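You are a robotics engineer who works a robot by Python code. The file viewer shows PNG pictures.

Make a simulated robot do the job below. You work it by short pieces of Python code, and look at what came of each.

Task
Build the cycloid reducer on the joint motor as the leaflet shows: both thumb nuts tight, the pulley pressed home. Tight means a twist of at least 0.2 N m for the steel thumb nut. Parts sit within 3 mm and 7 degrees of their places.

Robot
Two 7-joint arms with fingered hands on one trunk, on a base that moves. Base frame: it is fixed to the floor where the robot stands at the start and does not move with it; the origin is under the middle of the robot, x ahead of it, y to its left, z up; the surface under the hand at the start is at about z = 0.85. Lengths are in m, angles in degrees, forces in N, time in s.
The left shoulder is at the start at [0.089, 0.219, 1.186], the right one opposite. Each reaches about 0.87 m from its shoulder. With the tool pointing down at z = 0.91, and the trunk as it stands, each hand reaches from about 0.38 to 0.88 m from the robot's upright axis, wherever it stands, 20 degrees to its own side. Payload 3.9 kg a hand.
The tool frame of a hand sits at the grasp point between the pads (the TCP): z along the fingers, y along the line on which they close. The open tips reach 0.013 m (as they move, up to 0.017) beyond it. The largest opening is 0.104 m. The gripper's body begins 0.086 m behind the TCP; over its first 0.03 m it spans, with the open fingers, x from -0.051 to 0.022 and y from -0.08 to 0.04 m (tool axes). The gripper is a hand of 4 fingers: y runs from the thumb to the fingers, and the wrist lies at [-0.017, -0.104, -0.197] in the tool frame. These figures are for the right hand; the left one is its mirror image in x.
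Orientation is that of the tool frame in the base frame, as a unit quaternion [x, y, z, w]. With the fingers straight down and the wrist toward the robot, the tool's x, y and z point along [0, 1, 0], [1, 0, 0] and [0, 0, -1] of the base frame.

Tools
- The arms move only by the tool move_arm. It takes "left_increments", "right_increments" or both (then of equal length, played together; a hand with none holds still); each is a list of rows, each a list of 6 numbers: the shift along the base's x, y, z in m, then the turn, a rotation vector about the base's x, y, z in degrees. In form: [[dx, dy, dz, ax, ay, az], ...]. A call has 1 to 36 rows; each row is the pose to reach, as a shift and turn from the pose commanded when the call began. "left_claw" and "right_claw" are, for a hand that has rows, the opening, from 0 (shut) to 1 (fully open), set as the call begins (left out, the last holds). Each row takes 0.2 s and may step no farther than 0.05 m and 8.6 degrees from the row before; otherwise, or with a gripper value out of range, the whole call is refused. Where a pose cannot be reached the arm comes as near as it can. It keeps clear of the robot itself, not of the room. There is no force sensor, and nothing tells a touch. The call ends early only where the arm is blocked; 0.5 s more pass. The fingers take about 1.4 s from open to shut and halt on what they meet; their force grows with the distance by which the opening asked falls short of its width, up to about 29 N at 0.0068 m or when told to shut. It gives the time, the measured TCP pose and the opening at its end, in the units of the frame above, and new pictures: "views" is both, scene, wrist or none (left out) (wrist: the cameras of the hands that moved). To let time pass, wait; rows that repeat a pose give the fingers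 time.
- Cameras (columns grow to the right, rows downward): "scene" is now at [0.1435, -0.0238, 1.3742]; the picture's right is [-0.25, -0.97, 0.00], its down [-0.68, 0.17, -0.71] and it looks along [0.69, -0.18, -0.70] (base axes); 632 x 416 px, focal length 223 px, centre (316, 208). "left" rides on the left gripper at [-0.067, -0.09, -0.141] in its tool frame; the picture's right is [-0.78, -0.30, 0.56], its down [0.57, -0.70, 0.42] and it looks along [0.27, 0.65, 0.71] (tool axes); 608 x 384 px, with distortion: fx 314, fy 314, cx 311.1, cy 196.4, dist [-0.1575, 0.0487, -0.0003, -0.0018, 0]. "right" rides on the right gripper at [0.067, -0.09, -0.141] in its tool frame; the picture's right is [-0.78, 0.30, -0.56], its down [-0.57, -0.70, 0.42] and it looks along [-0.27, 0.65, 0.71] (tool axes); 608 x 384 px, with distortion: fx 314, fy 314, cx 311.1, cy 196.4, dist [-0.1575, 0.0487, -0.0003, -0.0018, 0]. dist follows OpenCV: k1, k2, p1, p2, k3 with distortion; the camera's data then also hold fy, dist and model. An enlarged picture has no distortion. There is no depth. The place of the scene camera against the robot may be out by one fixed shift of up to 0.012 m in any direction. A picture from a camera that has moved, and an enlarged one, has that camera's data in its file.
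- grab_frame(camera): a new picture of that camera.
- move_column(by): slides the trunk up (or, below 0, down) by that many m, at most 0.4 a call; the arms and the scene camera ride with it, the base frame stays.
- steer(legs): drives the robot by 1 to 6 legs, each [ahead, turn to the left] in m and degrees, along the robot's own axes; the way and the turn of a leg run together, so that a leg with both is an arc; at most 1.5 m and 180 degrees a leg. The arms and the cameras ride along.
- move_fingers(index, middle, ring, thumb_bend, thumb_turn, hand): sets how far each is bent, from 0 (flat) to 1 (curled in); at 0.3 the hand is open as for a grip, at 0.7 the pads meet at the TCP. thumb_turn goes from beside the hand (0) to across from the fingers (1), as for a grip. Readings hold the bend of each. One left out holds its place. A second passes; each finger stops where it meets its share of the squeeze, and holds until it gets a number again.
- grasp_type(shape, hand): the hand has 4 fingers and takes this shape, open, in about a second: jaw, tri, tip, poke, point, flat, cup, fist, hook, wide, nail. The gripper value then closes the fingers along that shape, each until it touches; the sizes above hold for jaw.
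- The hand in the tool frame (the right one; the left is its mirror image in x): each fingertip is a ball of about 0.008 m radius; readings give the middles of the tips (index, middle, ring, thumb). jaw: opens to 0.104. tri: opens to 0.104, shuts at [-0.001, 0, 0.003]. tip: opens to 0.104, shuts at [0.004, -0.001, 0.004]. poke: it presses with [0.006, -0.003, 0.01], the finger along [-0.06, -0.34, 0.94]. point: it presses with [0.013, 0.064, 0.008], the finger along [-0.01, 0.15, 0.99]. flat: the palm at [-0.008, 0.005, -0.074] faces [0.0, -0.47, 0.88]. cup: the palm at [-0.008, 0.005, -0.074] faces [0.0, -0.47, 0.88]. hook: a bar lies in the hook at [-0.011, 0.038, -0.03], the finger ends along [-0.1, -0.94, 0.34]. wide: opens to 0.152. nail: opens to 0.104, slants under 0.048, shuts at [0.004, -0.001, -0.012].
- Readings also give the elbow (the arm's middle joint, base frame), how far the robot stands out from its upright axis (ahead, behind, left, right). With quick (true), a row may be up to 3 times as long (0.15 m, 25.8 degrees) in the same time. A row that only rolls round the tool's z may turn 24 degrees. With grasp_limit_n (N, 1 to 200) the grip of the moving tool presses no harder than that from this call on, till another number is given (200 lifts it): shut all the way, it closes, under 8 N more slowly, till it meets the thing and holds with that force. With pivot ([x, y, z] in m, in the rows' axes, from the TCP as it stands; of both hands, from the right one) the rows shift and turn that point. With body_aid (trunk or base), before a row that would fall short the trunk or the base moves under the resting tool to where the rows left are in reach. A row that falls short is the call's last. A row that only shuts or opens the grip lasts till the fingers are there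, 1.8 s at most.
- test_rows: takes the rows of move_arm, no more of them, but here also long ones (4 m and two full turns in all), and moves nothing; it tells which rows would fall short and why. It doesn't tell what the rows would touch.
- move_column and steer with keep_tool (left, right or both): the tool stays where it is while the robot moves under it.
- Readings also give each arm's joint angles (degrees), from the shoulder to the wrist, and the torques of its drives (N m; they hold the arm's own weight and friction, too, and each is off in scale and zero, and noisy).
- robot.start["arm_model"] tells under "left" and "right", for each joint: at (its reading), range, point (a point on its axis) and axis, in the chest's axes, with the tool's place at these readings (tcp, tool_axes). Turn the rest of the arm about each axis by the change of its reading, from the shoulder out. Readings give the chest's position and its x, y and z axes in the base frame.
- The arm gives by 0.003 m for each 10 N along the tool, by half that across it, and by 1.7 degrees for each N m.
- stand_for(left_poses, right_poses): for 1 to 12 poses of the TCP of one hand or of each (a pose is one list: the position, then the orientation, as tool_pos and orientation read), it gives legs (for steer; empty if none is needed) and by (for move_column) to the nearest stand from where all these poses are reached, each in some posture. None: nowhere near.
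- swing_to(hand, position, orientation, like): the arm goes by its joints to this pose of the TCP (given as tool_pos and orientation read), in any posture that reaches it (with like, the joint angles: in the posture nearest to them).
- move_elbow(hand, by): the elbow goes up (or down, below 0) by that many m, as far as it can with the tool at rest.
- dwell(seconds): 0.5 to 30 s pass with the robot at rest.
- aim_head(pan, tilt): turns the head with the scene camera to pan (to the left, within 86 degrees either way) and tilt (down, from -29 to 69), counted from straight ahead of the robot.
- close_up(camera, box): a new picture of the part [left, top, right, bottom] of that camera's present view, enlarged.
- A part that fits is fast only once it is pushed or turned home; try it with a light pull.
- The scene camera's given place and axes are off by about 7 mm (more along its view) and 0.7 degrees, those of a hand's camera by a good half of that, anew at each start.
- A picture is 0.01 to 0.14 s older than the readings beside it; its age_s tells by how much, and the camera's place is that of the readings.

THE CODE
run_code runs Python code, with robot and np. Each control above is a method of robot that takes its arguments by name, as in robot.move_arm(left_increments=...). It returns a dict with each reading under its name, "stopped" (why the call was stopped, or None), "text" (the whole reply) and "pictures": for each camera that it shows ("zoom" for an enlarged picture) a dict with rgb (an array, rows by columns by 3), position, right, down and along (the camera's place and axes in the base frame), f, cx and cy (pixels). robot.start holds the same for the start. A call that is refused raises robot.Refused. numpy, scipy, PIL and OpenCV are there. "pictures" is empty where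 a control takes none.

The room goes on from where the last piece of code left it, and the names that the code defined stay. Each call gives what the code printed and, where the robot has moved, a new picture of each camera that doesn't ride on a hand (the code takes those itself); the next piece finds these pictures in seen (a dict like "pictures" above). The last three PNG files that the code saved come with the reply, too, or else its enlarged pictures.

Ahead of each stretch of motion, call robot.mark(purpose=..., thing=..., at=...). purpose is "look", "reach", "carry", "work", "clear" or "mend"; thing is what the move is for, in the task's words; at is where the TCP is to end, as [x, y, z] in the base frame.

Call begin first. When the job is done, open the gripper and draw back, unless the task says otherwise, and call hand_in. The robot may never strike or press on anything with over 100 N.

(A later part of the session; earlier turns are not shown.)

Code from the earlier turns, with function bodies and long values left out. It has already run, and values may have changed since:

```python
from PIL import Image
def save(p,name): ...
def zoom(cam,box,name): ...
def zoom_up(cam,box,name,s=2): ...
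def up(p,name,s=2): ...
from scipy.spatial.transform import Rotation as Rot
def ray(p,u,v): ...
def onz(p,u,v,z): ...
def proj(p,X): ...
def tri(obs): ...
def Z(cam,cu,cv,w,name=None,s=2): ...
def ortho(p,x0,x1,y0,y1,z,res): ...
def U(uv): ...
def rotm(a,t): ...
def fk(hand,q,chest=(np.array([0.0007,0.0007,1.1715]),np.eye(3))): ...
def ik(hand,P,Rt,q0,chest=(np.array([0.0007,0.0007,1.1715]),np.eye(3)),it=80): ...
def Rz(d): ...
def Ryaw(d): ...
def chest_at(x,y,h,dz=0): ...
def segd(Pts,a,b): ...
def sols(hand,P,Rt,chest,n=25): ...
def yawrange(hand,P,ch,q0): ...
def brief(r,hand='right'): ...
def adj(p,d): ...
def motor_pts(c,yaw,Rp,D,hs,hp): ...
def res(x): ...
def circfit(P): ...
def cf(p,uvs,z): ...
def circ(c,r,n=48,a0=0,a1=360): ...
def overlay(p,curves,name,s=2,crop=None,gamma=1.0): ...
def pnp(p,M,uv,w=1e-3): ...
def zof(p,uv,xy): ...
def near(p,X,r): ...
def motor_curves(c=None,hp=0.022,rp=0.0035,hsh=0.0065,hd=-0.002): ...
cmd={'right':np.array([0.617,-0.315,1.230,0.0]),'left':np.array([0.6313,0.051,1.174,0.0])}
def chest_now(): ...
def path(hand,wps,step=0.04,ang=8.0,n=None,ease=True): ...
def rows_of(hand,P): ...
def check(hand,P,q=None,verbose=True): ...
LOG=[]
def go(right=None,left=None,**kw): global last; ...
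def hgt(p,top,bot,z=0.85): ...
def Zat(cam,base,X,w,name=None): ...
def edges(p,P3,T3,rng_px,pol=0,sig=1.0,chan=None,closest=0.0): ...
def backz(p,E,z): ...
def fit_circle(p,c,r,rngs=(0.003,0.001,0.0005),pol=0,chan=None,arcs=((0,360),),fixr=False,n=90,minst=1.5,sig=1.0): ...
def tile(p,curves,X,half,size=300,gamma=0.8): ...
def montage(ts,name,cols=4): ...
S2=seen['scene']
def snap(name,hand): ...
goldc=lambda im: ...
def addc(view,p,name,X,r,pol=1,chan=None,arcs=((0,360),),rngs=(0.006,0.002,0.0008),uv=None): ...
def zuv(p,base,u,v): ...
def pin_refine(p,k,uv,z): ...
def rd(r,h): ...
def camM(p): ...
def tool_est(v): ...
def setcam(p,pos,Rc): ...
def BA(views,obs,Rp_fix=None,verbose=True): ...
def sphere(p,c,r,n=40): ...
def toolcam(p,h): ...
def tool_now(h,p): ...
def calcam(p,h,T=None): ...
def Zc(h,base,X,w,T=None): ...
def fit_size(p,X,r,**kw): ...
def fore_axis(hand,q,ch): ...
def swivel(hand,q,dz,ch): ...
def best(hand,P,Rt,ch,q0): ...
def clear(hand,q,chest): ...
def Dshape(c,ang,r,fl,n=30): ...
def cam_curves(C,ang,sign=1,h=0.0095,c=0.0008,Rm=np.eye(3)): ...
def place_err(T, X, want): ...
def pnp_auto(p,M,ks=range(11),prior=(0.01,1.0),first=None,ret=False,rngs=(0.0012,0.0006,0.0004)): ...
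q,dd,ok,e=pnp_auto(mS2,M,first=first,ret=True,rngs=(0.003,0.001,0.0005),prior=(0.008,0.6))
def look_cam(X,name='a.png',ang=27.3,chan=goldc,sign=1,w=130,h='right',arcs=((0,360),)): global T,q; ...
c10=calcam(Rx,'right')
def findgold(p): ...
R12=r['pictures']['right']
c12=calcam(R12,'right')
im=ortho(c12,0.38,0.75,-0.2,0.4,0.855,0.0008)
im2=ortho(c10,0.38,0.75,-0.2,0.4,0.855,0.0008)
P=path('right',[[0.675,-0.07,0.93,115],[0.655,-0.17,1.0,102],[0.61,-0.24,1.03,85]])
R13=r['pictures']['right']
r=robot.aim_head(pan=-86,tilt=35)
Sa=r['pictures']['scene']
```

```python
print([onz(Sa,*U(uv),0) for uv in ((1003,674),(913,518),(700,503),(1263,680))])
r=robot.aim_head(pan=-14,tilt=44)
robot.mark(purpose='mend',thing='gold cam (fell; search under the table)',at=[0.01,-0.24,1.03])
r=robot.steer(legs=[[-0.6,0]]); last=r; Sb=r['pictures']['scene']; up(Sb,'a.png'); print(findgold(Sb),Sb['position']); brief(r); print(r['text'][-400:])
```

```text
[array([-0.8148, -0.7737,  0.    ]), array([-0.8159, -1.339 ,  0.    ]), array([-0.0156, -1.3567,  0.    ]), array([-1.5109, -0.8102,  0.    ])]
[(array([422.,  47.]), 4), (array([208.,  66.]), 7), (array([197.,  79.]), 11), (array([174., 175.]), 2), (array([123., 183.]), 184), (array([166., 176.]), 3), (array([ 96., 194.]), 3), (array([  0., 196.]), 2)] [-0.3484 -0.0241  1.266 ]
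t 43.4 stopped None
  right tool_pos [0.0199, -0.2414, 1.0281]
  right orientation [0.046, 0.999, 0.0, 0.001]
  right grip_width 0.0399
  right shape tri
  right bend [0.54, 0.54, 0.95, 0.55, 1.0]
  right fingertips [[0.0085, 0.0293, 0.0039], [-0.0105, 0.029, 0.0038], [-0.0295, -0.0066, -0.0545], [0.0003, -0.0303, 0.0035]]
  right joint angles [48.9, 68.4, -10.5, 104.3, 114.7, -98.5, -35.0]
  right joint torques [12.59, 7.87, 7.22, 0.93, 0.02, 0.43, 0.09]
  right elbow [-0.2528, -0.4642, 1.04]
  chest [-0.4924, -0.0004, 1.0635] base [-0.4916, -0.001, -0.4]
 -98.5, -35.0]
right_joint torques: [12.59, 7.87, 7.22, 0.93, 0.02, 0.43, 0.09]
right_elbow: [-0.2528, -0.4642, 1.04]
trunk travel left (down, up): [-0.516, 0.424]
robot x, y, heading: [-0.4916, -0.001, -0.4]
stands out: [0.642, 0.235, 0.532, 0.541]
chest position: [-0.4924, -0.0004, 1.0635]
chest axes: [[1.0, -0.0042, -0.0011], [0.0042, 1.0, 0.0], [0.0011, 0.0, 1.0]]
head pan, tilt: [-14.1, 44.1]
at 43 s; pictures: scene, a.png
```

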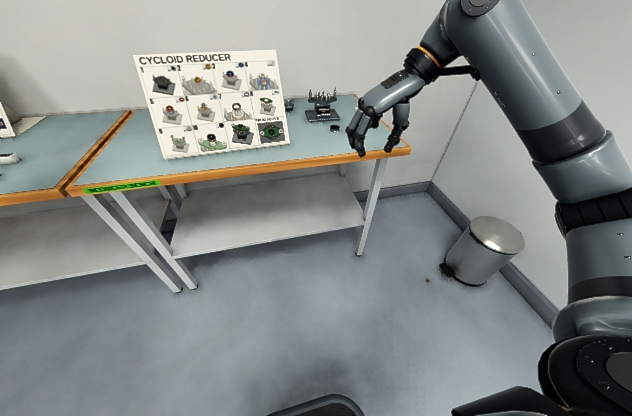

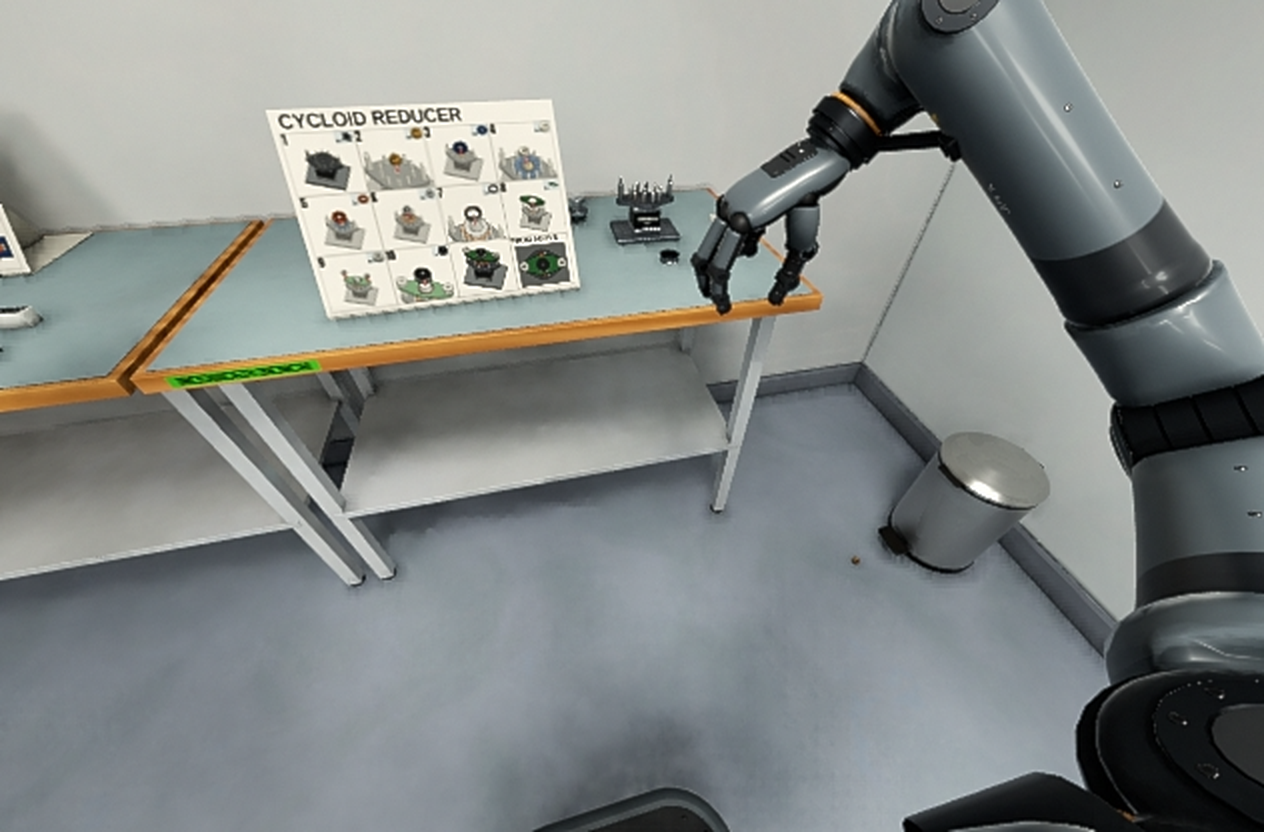

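```python
fz=Z('scene',428,280,40,'a.png'); fz2=Z('scene',450,260,160,'b.png')
Sbc=adj(Sb,dd)
print('cam',onz(Sbc,427.5,280,0.005),'leg',onz(Sbc,358.5,256,0),'pedal',onz(Sbc,444,271,0.03),'bin foot',onz(Sbc,476,286,0),onz(Sbc,445,260,0),'wall',onz(Sbc,540,322,0),'corner',onz(Sbc,427,191,0))
```

```text
cam [ 0.1162 -0.8536  0.005 ] leg [ 0.3809 -0.5125 -0.    ] pedal [ 0.1344 -0.9715  0.03  ] bin foot [ 0.0128 -1.1174  0.    ] [ 0.214  -1.0528  0.    ] wall [-0.2424 -1.3006  0.    ] corner [ 0.86   -1.3539  0.    ]
at 43 s; pictures: a.png, b.png
```

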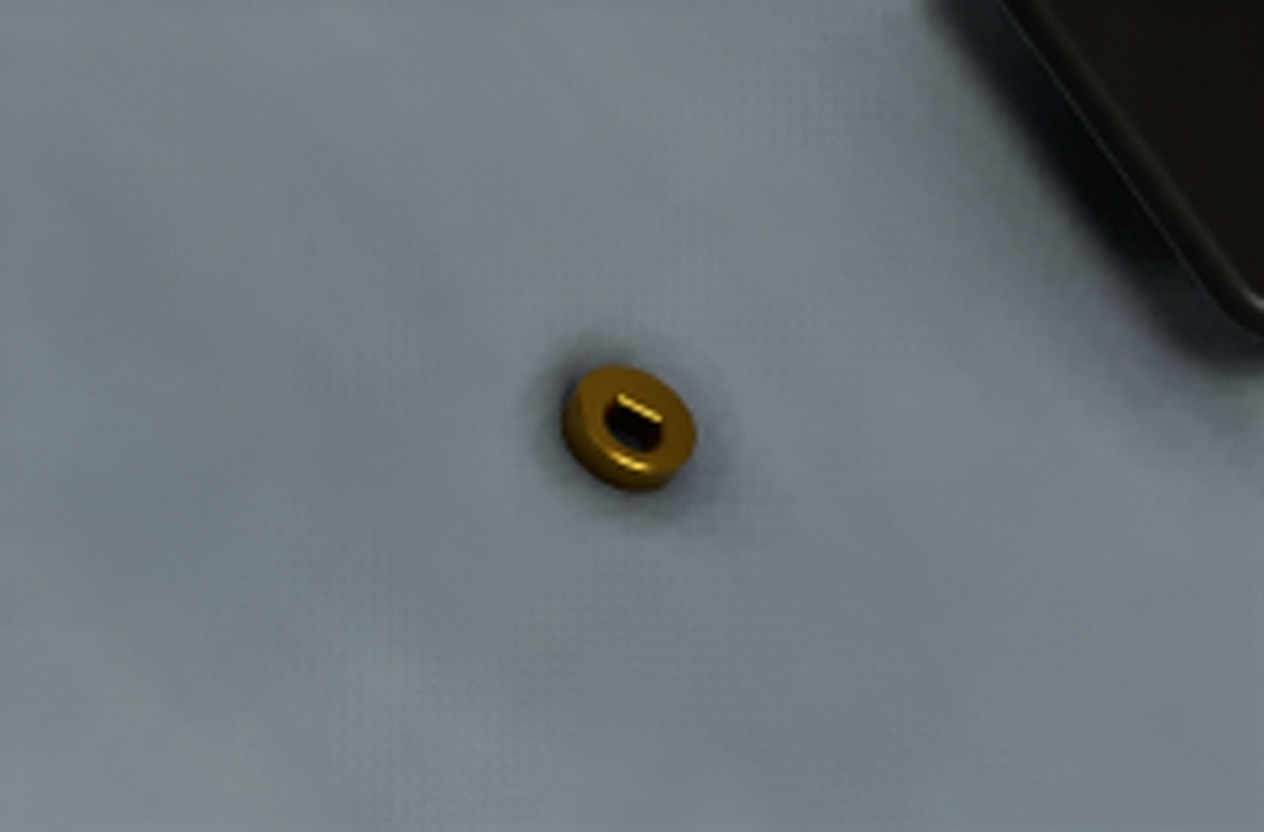

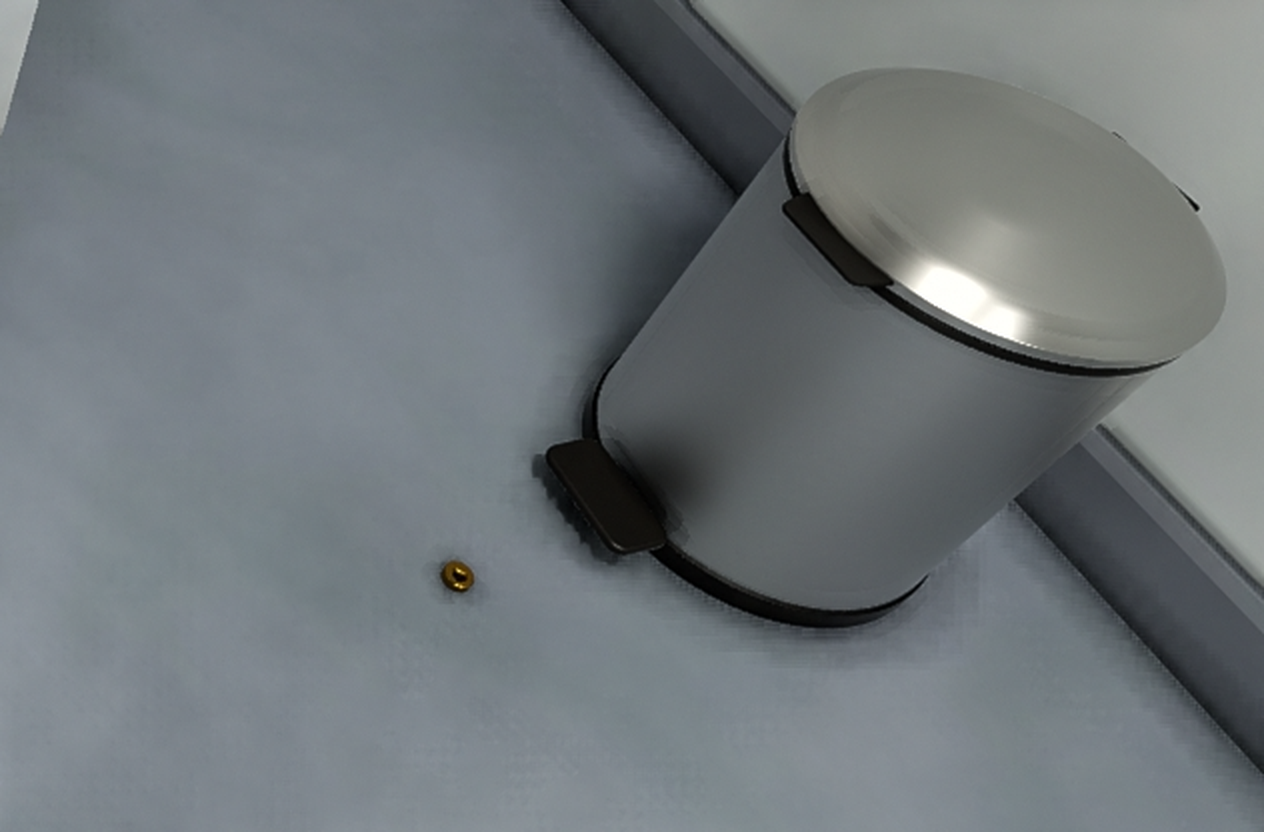

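```python
def resync(h):
    Rm=Rot.from_quat(last[h+'_orientation']).as_matrix(); y=np.degrees(np.arctan2(Rm[1,1],Rm[0,1])); y+=360*np.round((cmd[h][3]-y)/360)
    cmd[h]=np.r_[last[h+'_tool_pos'],y]
resync('right'); resync('left'); print(cmd)
robot.mark(purpose='mend',thing='gold cam (on the floor)',at=[0.116,-0.854,0.012])
r=robot.grasp_type(shape='nail',hand='right'); last=r; brief(r)
def chest_now():
    A=np.array(last['chest axes']); h=np.degrees(np.arctan2(A[0,1],A[0,0])); return (np.array(last['chest position']),Rz(h))
Pl=path('left',[[-0.492+0.42,0.16,1.0,-30]]); print(robot.test_rows(left_increments=rows_of('left',Pl))['text'][:200])
Pr=np.array([cmd['right']]*len(Pl))
r=go(right=Pr,left=Pl,right_claw=0.31); brief(r); print(r['left_elbow'],r['stands out'])
Sx=robot.grab_frame(camera='scene')['pictures']['scene']; u,v=proj(adj(Sx,dd),cmd['right'][:3]+[0,0,0.035])[0]; nS=Z('scene',u,v,95)
overlay(nS,[],'a.png',gamma=0.6); nR=Z('right',310,275,200); overlay(nR,[],'b.png',gamma=0.6)
```

```text
{'right': array([ 0.0199, -0.2414,  1.0281, 84.7272]), 'left': array([  0.0704,   0.3668,   1.2085, -15.0232])}
t 44.3 stopped None
  right tool_pos [0.0197, -0.2417, 1.029]
  right orientation [0.046, 0.999, 0.0, 0.002]
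  right grip_width 0.095
  right shape nail
  right bend [0.32, 0.91, 0.95, 0.36, 0.98]
  right fingertips [[0.012, 0.0574, 0.0034], [-0.011, -0.0022, -0.0426], [-0.0295, -0.0066, -0.0545], [-0.0001, -0.0591, 0.0019]]
  right joint angles [48.9, 68.4, -10.5, 104.3, 114.7, -98.5, -35.0]
  right joint torques [11.84, 8.25, 7.44, 1.0, -0.08, 0.52, 0.01]
  right elbow [-0.2497, -0.4624, 1.0406]
  chest [-0.4923, -0.0001, 1.0639] base [-0.4915, -0.001, -0.4]
every row is in reach
left fingertips at the last pose, as now bent (base frame): [[-0.029, 0.12, 0.999], [-0.016, 0.139, 0.998], [-0.004, 0.16, 1.002], [-0.126, 0.19, 1.0]]
right t 47.9 cmd [ 0.0199 -0.2414  1.0281 84.7272] read-cmd mm [-0.5 -0.4  1.4] fk-cmd [0.7 1.1 2.4] rot [-0.01 -0.23 -0.  ] grip 0.0322 chest [-0.4929, -0.0007, 1.0626]
   q [49.3, 68.5, -10.7, 104.1, 114.9, -98.5, -35.0] tau [11.86, 7.97, 7.72, 1.24, -0.11, 0.62, 0.05]
left t 47.9 cmd [ -0.072   0.16    1.    -30.   ] read-cmd mm [-1.7  0.6  2.1] fk-cmd [-0.8  1.2  1.7] rot [-0.06  0.1   0.26] grip 0.1038 chest [-0.4929, -0.0007, 1.0626]
   q [-19.8, 111.9, 46.2, 145.0, 100.8, -55.3, 38.8] tau [6.27, 6.39, 6.75, -2.96, -1.46, 0.88, -0.11]
t 47.9 stopped None
  right tool_pos [0.0194, -0.2418, 1.0295]
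  right orientation [0.046, 0.999, 0.0, 0.002]
  right grip_width 0.0322
  right shape nail
  right bend [0.7, 0.93, 0.95, 0.5, 1.0]
  right fingertips [[0.0088, 0.0231, -0.0117], [-0.0114, -0.0032, -0.046], [-0.0295, -0.0066, -0.0545], [0.0015, -0.0242, -0.0131]]
  right joint angles [49.3, 68.5, -10.7, 104.1, 114.9, -98.5, -35.0]
  right joint torques [11.86, 7.97, 7.72, 1.24, -0.11, 0.62, 0.05]
  right elbow [-0.2497, -0.4624, 1.0406]
  chest [-0.4929, -0.0007, 1.0626] base [-0.4915, -0.001, -0.4]
[-0.3932, 0.4862, 1.1824] [0.571, 0.235, 0.56, 0.541]
at 48 s; pictures: scene, a.png, b.png
```

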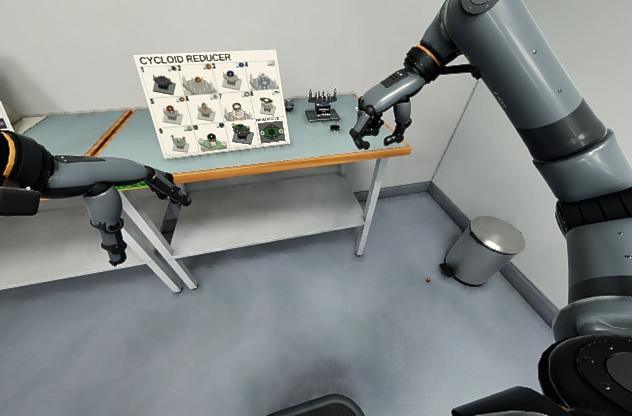

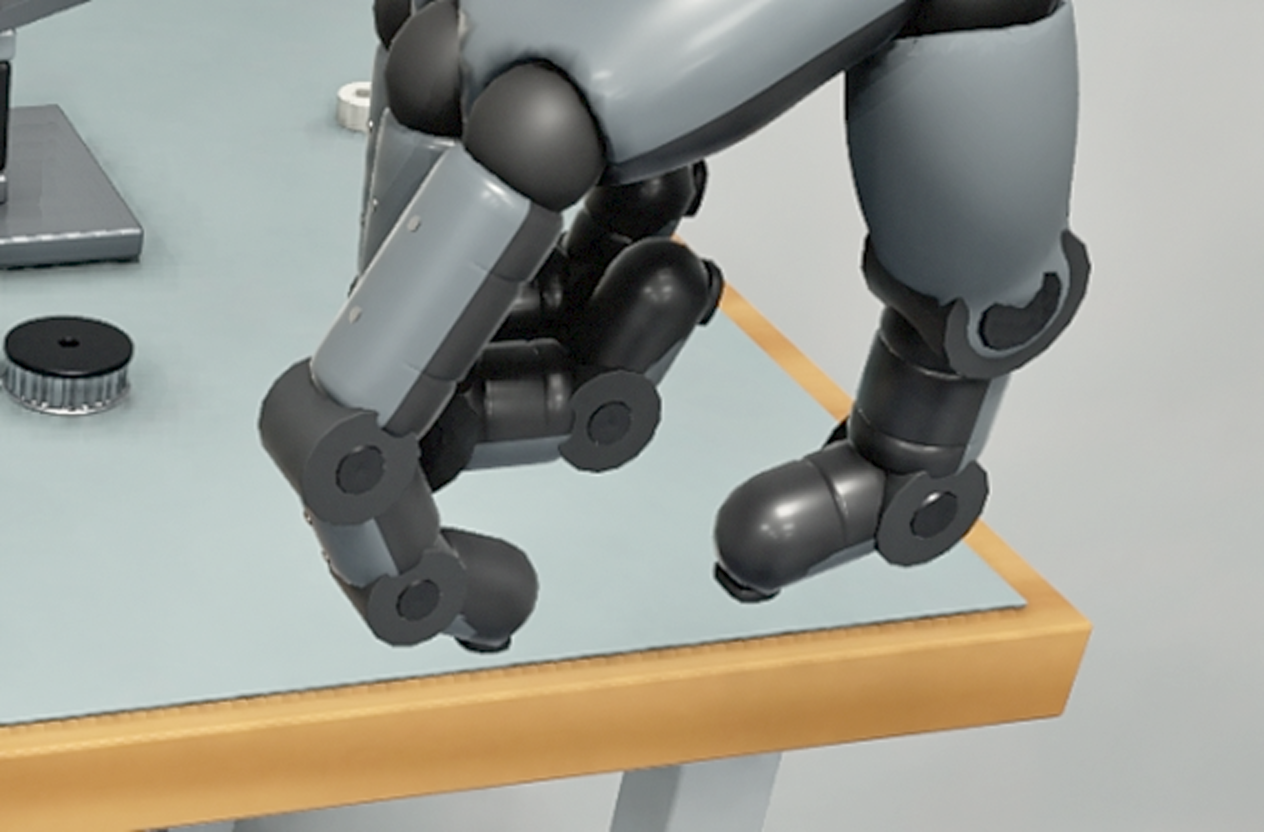

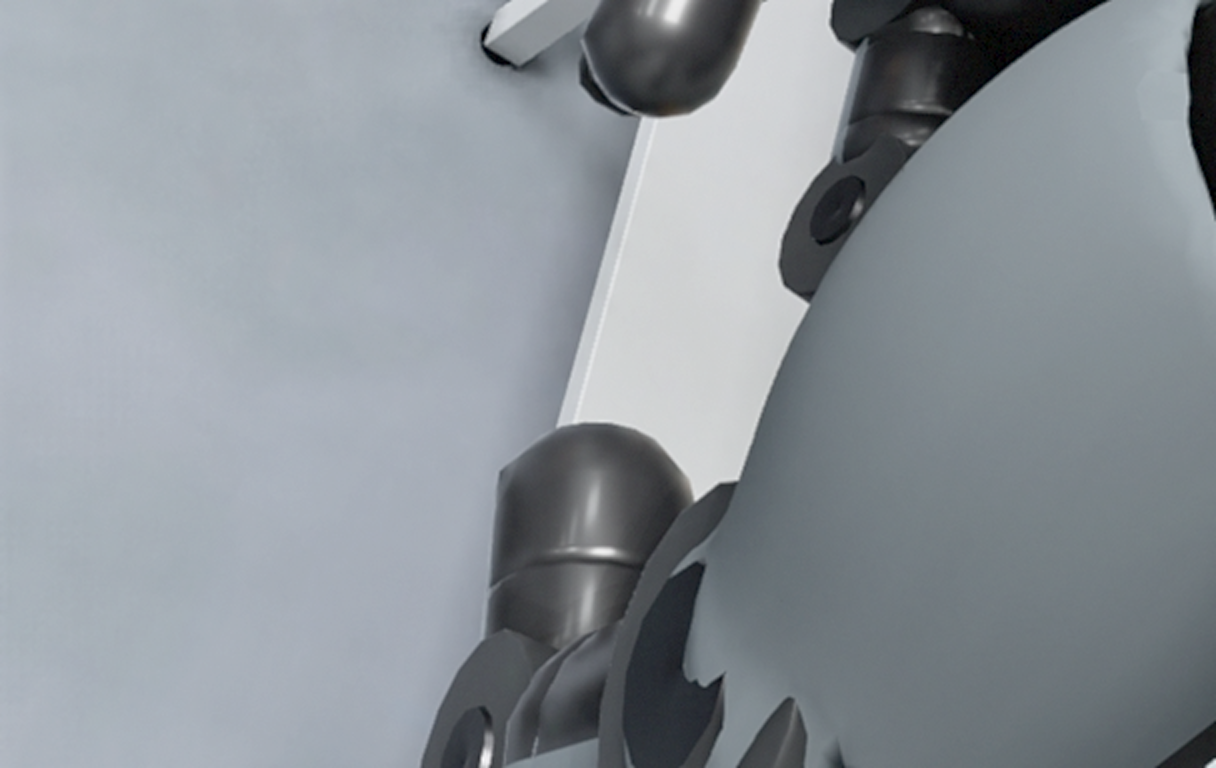

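```python
r=robot.steer(legs=[[0,-60],[0.42,0],[0,25]]); last=r; brief(r); print(r['left_tool_pos'],r['left_elbow'],r['stands out'],r['chest axes'])
Sc=r['pictures']['scene']; up(Sc,'a.png')
def scal(p,head=None):
    """scene picture with its mount error taken out (found at heading 0, pan -14, tilt 44)"""
    Rr=camM(p)@camM(S2).T; return adj(p,np.r_[Rr@dd[:3],Rr@dd[3:]])
u,v=proj(scal(Sc),[0.116,-0.854,0.005])[0]; fz=scal(Z('scene',u,v,40,'b.png'))
```

```text
t 54.7 stopped None
  right tool_pos [0.0053, -0.8509, 1.0294]
  right orientation [0.336, 0.942, 0.0, 0.001]
  right grip_width 0.0322
  right shape nail
  right bend [0.7, 0.93, 0.95, 0.5, 1.0]
  right fingertips [[0.0088, 0.0231, -0.0117], [-0.0114, -0.0032, -0.046], [-0.0295, -0.0066, -0.0545], [0.0015, -0.0242, -0.0131]]
  right joint angles [49.2, 68.5, -10.6, 104.1, 114.9, -98.6, -35.0]
  right joint torques [11.96, 8.12, 7.33, 1.04, -0.1, 0.56, 0.07]
  right elbow [-0.3443, -0.883, 1.0408]
  chest [-0.2824, -0.3646, 1.0628] base [-0.2838, -0.3662, -34.3]
[0.1566, -0.4676, 1.0008] [0.07, -0.0171, 1.1824] [0.572, 0.242, 0.56, 0.541] [[0.826, -0.5637, -0.0002], [0.5637, 0.826, -0.0005], [0.0004, 0.0003, 1.0]]
at 55 s; pictures: scene, a.png, b.png
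```

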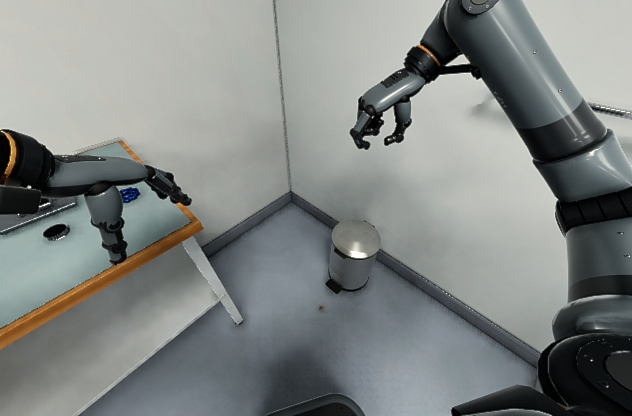

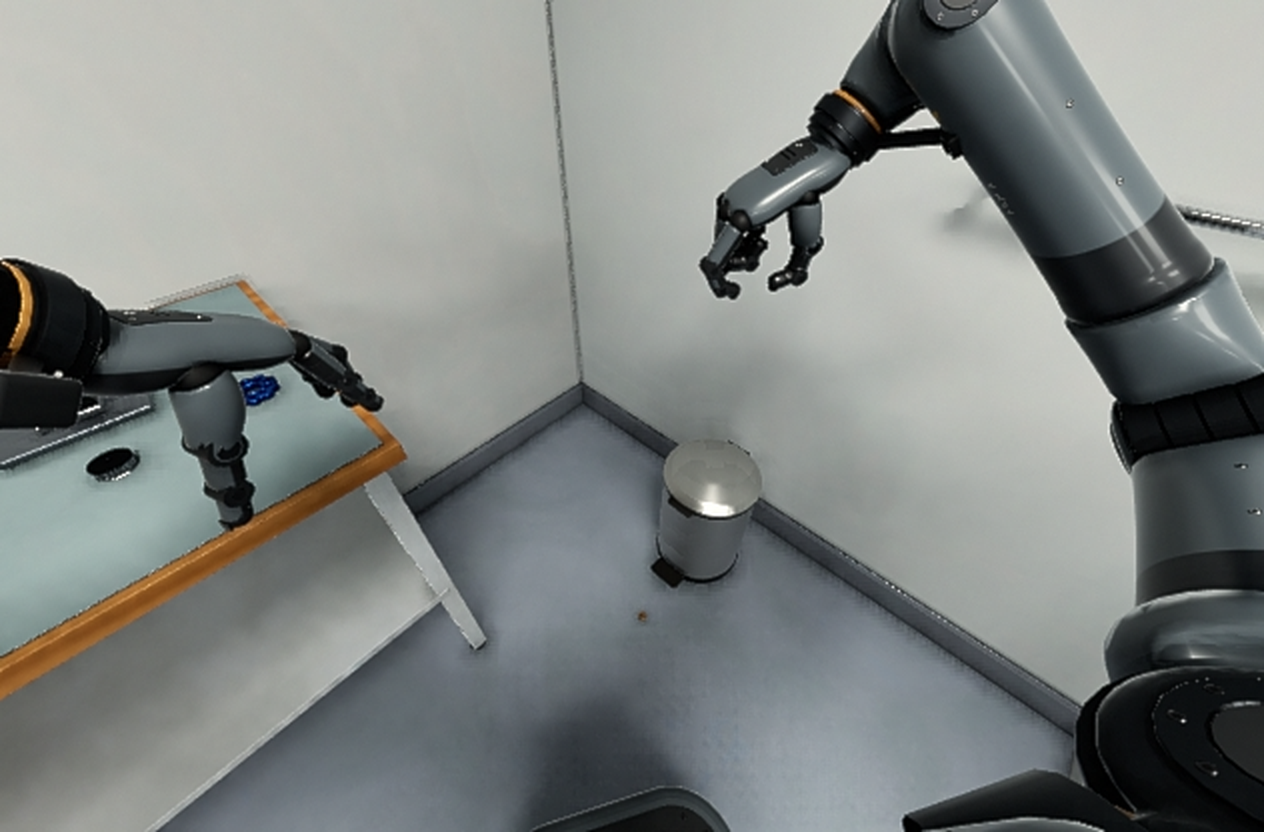

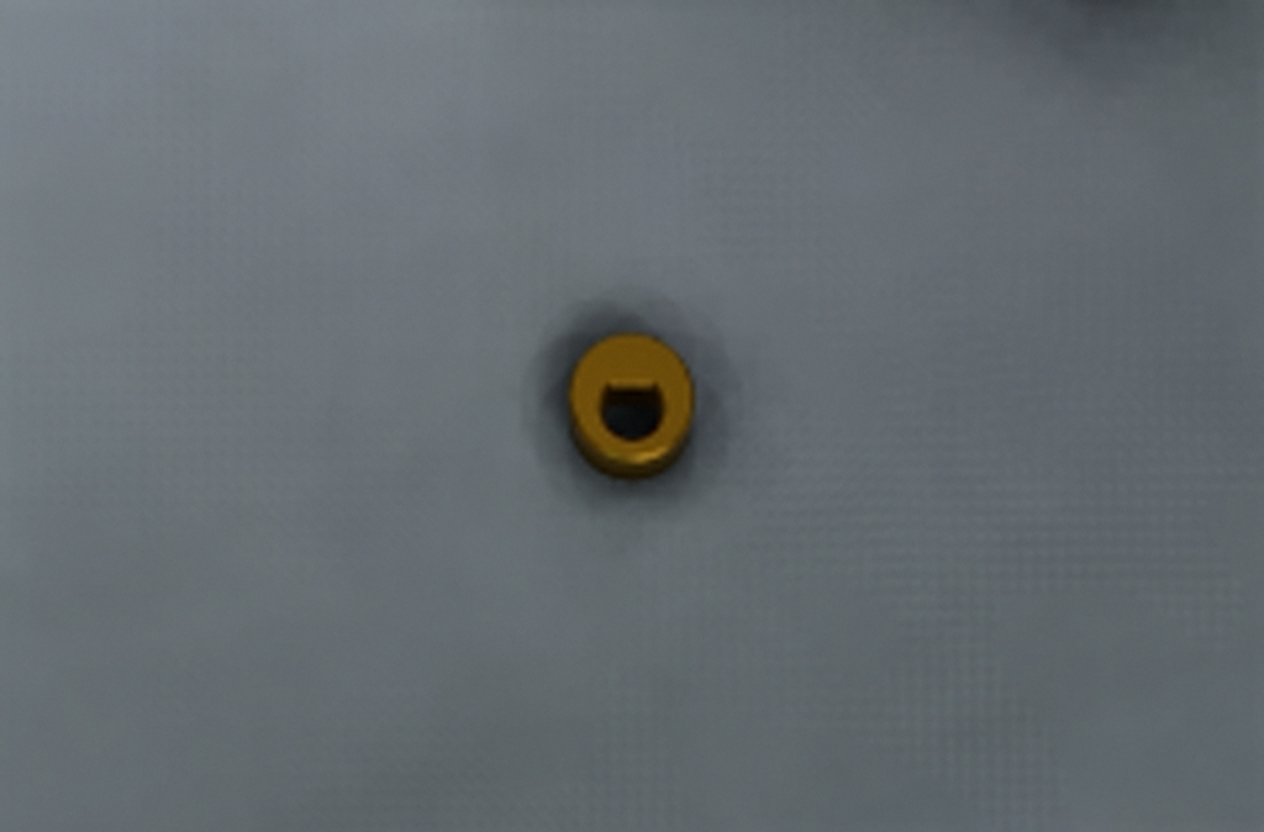

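```python
Cf=onz(fz,*U((632,393)),0.0087); print(Cf)
r=robot.move_column(by=-0.4); print(r['stopped']); r=robot.move_column(by=-0.1); last=r; brief(r); resync('right'); resync('left'); print(cmd, r['trunk travel left (down, up)'])
Sd=robot.grab_frame(camera='scene')['pictures']['scene']; up(Sd,'a.png')
u,v=proj(scal(Sd),Cf)[0]; fz=scal(Z('scene',u,v,40)); c,rr,e,n=fit_circle(fz,Cf,0.011,rngs=(0.008,0.003,0.001),pol=1,chan=goldc); print(c,rr,n); overlay(fz,cam_curves(c,-48.5),'b.png',gamma=0.7)
Pr=path('right',[[0.06,-0.85,0.25,35],[c[0]-0.004,c[1],0.07,22]]); check('right',Pr); print(robot.test_rows(right_increments=rows_of('right',np.vstack([Pr,Pr[-1]-[0,0,0.07,0]])))['text'][:300])
print('bin',[onz(scal(Sc),*U(uv),0) for uv in ((657,545),(700,583),(740,550))])
```

```text
[ 0.1178 -0.8559  0.0087]
None
t 62.5 stopped None
  right tool_pos [0.0057, -0.853, 0.5319]
  right orientation [0.336, 0.942, 0.0, 0.002]
  right grip_width 0.0322
  right shape nail
  right bend [0.7, 0.93, 0.95, 0.5, 1.0]
  right fingertips [[0.0088, 0.0231, -0.0117], [-0.0114, -0.0032, -0.046], [-0.0295, -0.0066, -0.0545], [0.0015, -0.0242, -0.0131]]
  right joint angles [48.9, 68.4, -10.6, 104.2, 114.7, -98.5, -35.2]
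  right joint torques [11.75, 8.72, 7.43, 1.48, -0.19, 0.66, -0.03]
  right elbow [-0.3417, -0.8848, 0.5426]
  chest [-0.2833, -0.3647, 0.5638] base [-0.2839, -0.3662, -34.3]
{'right': array([ 0.0057, -0.853 ,  0.5319, 50.7387]), 'left': array([  0.1566,  -0.4685,   0.5023, -63.8732])} [-0.018, 0.922]
[ 0.1172 -0.8572  0.0087] 0.010901700272325537 78
right 14 rows; min clearance {'fore': 0.915, 'wrist': 0.915, 'upper': 0.932, 'hand': 0.882, 'cam': 0.938, 'low': 0.35, 'motor': 0.899} end q [ 29.  37. -41.  76.  70. -48. -38.] elbow [-0.2963 -0.802   0.3695]
every row is in reach
right fingertips at the last pose, as now bent (base frame): [[0.131, -0.84, 0.01], [0.114, -0.868, 0.044], [0.118, -0.887, 0.052], [0.09, -0.865, 0.011]]
bin [array([ 0.2284, -1.0524,  0.    ]), array([ 0.0568, -1.0414,  0.    ]), array([ 0.0257, -1.211 ,  0.    ])]
at 63 s; pictures: scene, a.png, b.png
```

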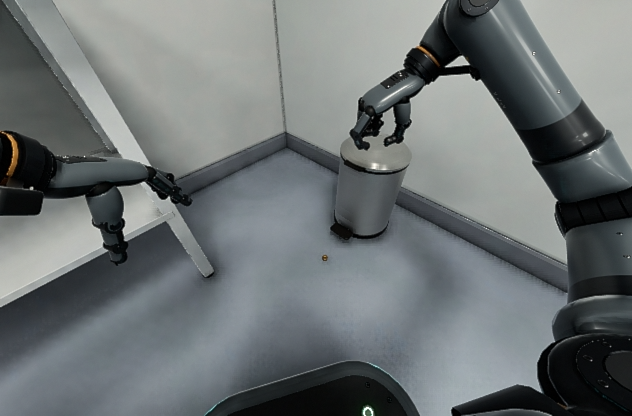

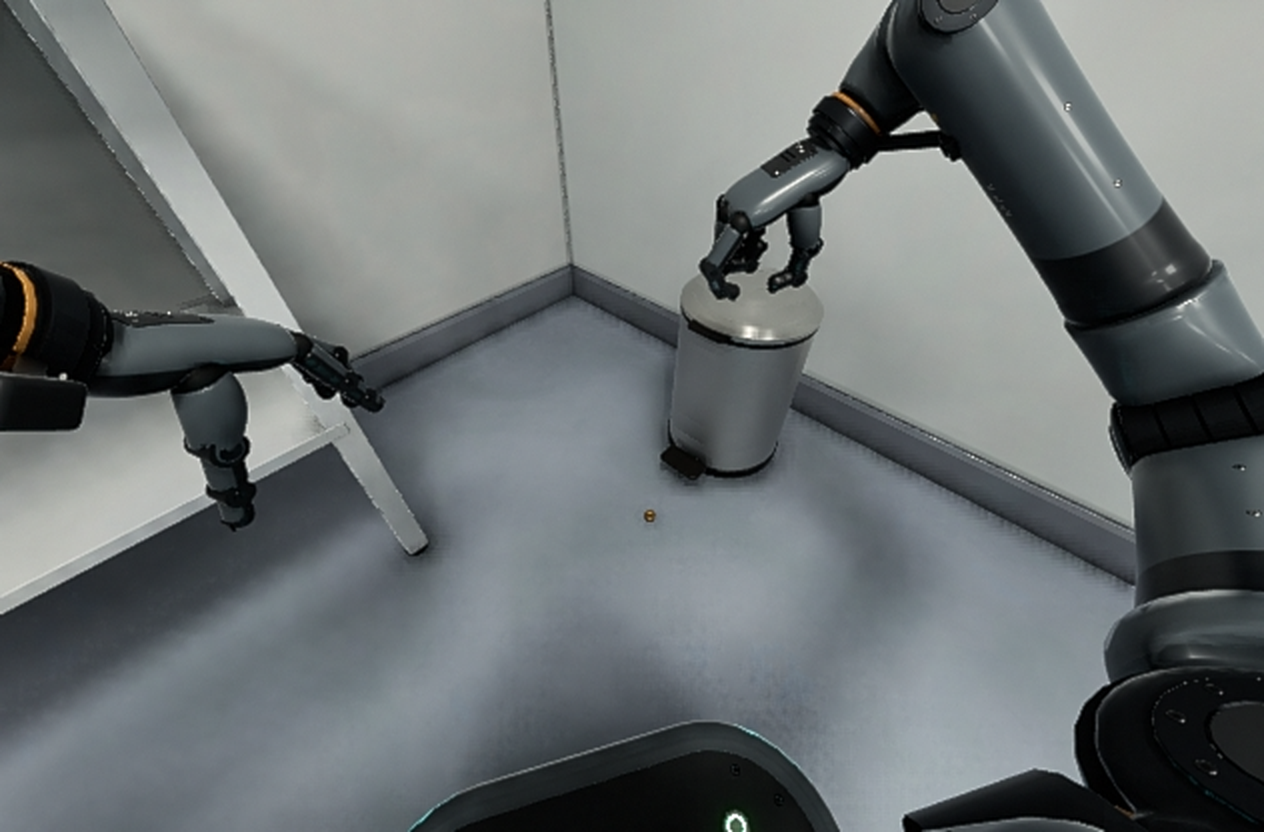

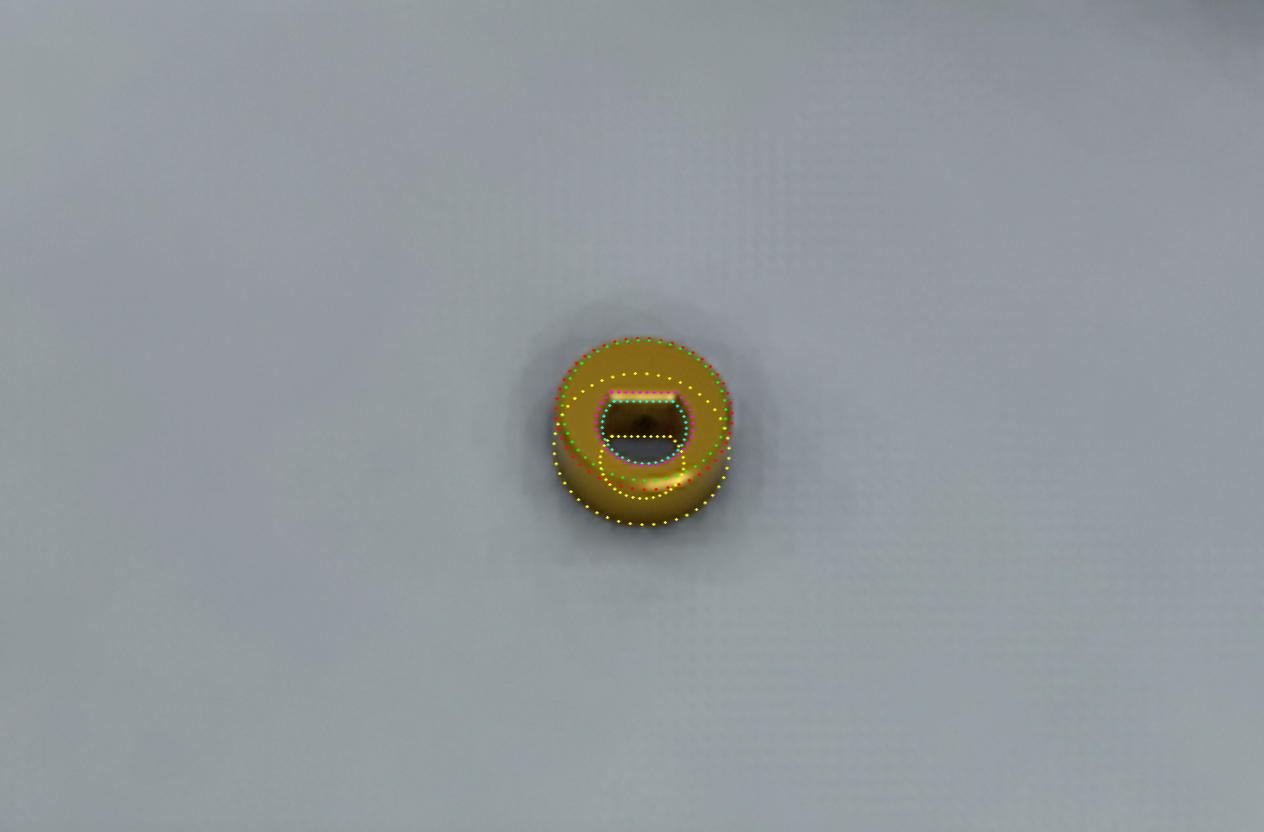

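```python
Cf=c.copy(); NM=np.array([0.0048,-0.0005,0])
tg=Cf-Ryaw(22)@NM
Pr=path('right',[[0.06,-0.85,0.25,35],[tg[0],tg[1],0.03,22]]); 
r=go(right=Pr,views='wrist'); print(r['right_fingertips'])
T=tool_now('right',r['pictures']['right']); q=Zc('right',r['pictures']['right'],Cf,130); c,rr,e,n=fit_circle(q,Cf,0.011,rngs=(0.005,0.002),pol=1,chan=goldc)
G=look_cam(c,ang=-48.5)
```

```text
right t 66.1 cmd [ 0.1194 -0.8615  0.03   22.    ] read-cmd mm [-3.5 -3.  -2. ] fk-cmd [208.7 309.9  -2.7] rot [-0.32 -0.06  0.02] grip 0.0322 chest [-0.2833, -0.3647, 0.5638]
   q [30.9, 31.3, -39.8, 63.8, 72.1, -45.6, -46.6] tau [13.14, 6.13, 5.45, 5.76, -0.25, 0.53, 0.04]
[[0.0088, 0.0231, -0.0117], [-0.0114, -0.0032, -0.046], [-0.0295, -0.0066, -0.0545], [0.0015, -0.0242, -0.0131]]
tool [ 0.1152 -0.864   0.0286] cam [ 0.1164 -0.8583  0.0089] 11.01 86 in tool [0.0049 0.0033 0.0197]
at 66 s; pictures: scene, a.png
```

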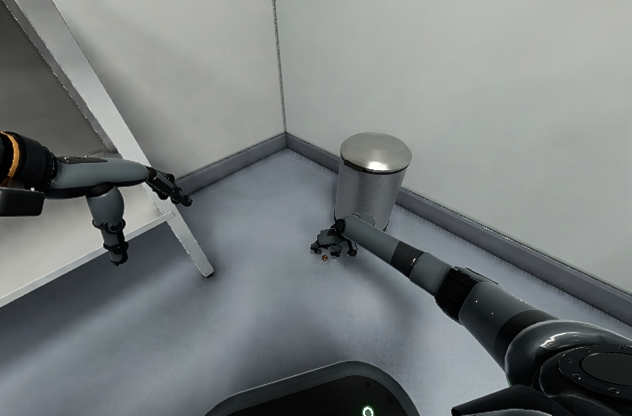

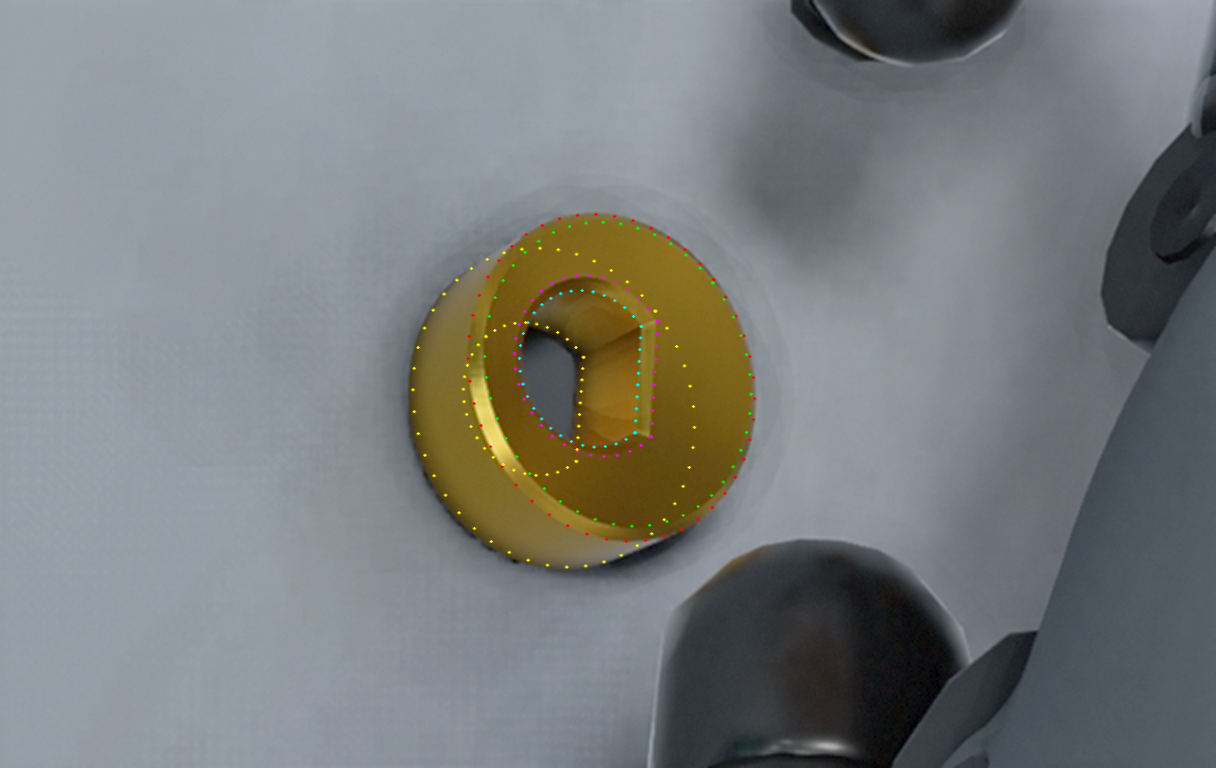

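```python
def go(right=None,left=None,quiet=False,**kw):
    global last
    a={}
    if right is not None: a['right_increments']=rows_of('right',right)
    if left is not None: a['left_increments']=rows_of('left',left)
    r=robot.move_arm(**a,**kw); last=r
    if right is not None: cmd['right']=np.array(right[-1],float)
    if left is not None: cmd['left']=np.array(left[-1],float)
    LOG.append(dict(r={k:v for k,v in r.items() if k!='pictures'},cmd={k:v.copy() for k,v in cmd.items()}))
    for h,P in (('right',right),('left',left)):
        if P is None or quiet: continue
        Rm=Rot.from_quat(r[h+'_orientation']).as_matrix(); e=np.degrees(Rot.from_matrix(Rm@Ryaw(cmd[h][3]).T).as_rotvec())
        print(h,'t',r['time'],'cmd',cmd[h],'err mm',np.round((np.array(r[h+'_tool_pos'])-cmd[h][:3])*1000,1),'rot',np.round(e,2),'grip',r[h+'_grip_width'],'tau',r[h+'_joint torques'])
    if r['stopped']: print('STOPPED',r['stopped']); print(r['text'])
    return r
def tips(h='right'): print('  tips',last[h+'_fingertips'],last[h+'_bend'])
dv=place_err(T,G,[0.0048,-0.0005,-0.0112]); print(dv); tgt=cmd['right'][:3]+dv
Pr=path('right',[np.r_[tgt+[0,0,0.018],22],np.r_[tgt,22]],step=0.01)
r=go(right=Pr); tips(); G=look_cam(G,ang=-48.5)
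u,v=proj(scal(Sd),G)[0]; Z('scene',u,v,50,'b.png');
```

```text
[ 0.0035  0.0013 -0.0309]
right t 67.4 cmd [ 0.1229 -0.8601 -0.0009 22.    ] err mm [ 0.4 -0.2 -0.8] rot [-0.25  0.03  0.17] grip 0.0322 tau [13.92, 4.99, 4.62, 5.79, -0.25, 0.43, 0.12]
  tips [[0.0088, 0.0231, -0.0117], [-0.0114, -0.0032, -0.046], [-0.0295, -0.0066, -0.0545], [0.0015, -0.0242, -0.0131]] [0.7, 0.93, 0.95, 0.5, 1.0]
tool [ 0.1227 -0.8593 -0.0021] cam [ 0.1173 -0.8582  0.009 ] 11.01 72 in tool [ 0.003  -0.0045 -0.0111]
at 67 s; pictures: scene, a.png, b.png
```

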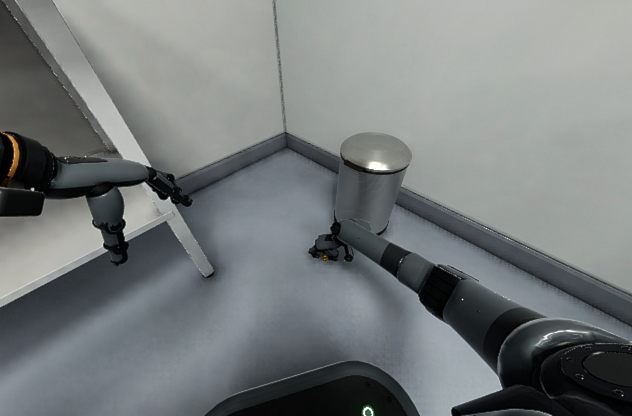

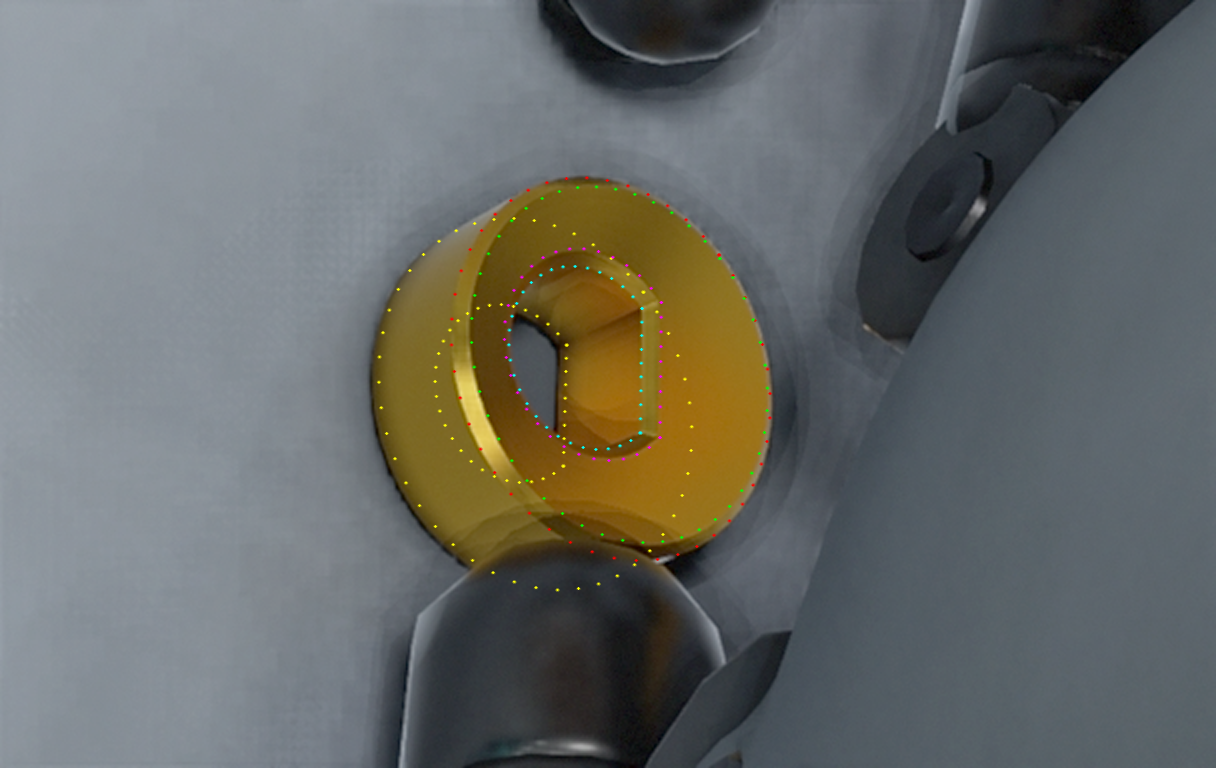

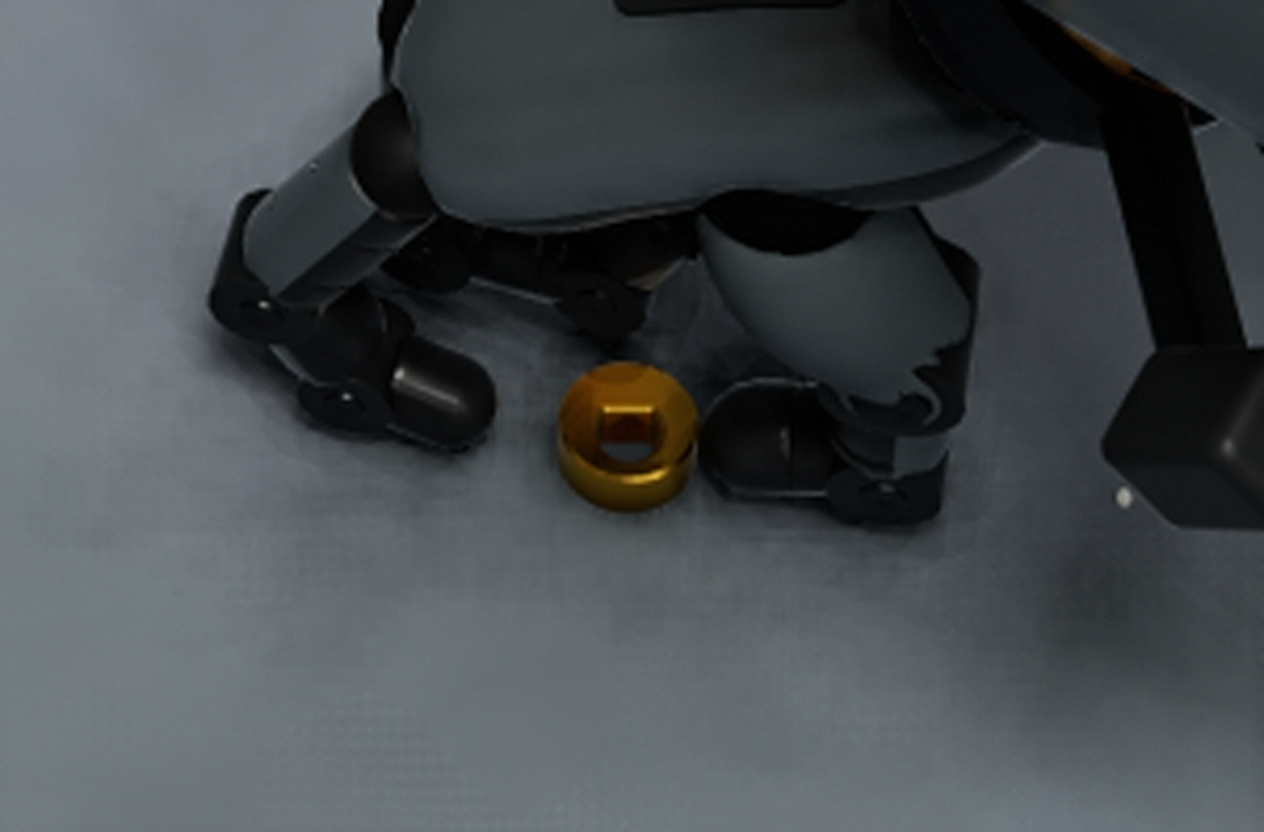

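```python
dv=place_err(T,G,[0.0046,-0.0007,-0.0125]); print(dv); tgt=cmd['right'][:3]+dv
r=go(right=[np.r_[tgt[:2],cmd['right'][2],22],np.r_[tgt,22]]); tips(); G=look_cam(G,ang=-48.5)
r=go(right=[cmd['right'].copy()],right_claw=0,grasp_limit_n=5); tips(); G=look_cam(G,'b.png',ang=-48.5)
Z('scene',u,v,50,'c.png');
```

```text
[-0.003  -0.0029 -0.0014]
right t 68.1 cmd [ 0.12   -0.8631 -0.0022 22.    ] err mm [ 0.1 -1.  -1.6] rot [-0.32 -0.06  0.17] grip 0.0322 tau [13.33, 5.02, 4.42, 5.23, -0.15, 0.25, 0.0]
  tips [[0.0088, 0.0231, -0.0117], [-0.0114, -0.0032, -0.046], [-0.0295, -0.0066, -0.0545], [0.0015, -0.0242, -0.0131]] [0.7, 0.93, 0.95, 0.5, 1.0]
tool [ 0.1196 -0.8639 -0.0034] cam [ 0.1172 -0.8583  0.0092] 11.02 72 in tool [ 0.006  -0.0001 -0.0127]
right t 69.6 cmd [ 0.12   -0.8631 -0.0022 22.    ] err mm [-0.1 -0.9 -1.9] rot [-0.32 -0.06  0.17] grip 0.0168 tau [13.75, 5.29, 4.53, 5.59, -0.1, 0.34, -0.01]
  tips [[0.0072, 0.0138, -0.0121], [-0.0112, -0.0029, -0.0509], [-0.0301, -0.0072, -0.0592], [0.0011, -0.0187, -0.0127]] [0.73, 0.96, 0.98, 0.5, 1.0]
tool [ 0.1194 -0.8638 -0.0037] cam [ 0.1155 -0.8592  0.009 ] 10.98 60 in tool [ 0.0057 -0.0019 -0.0127]
at 70 s; pictures: scene, a.png, b.png, c.png
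```

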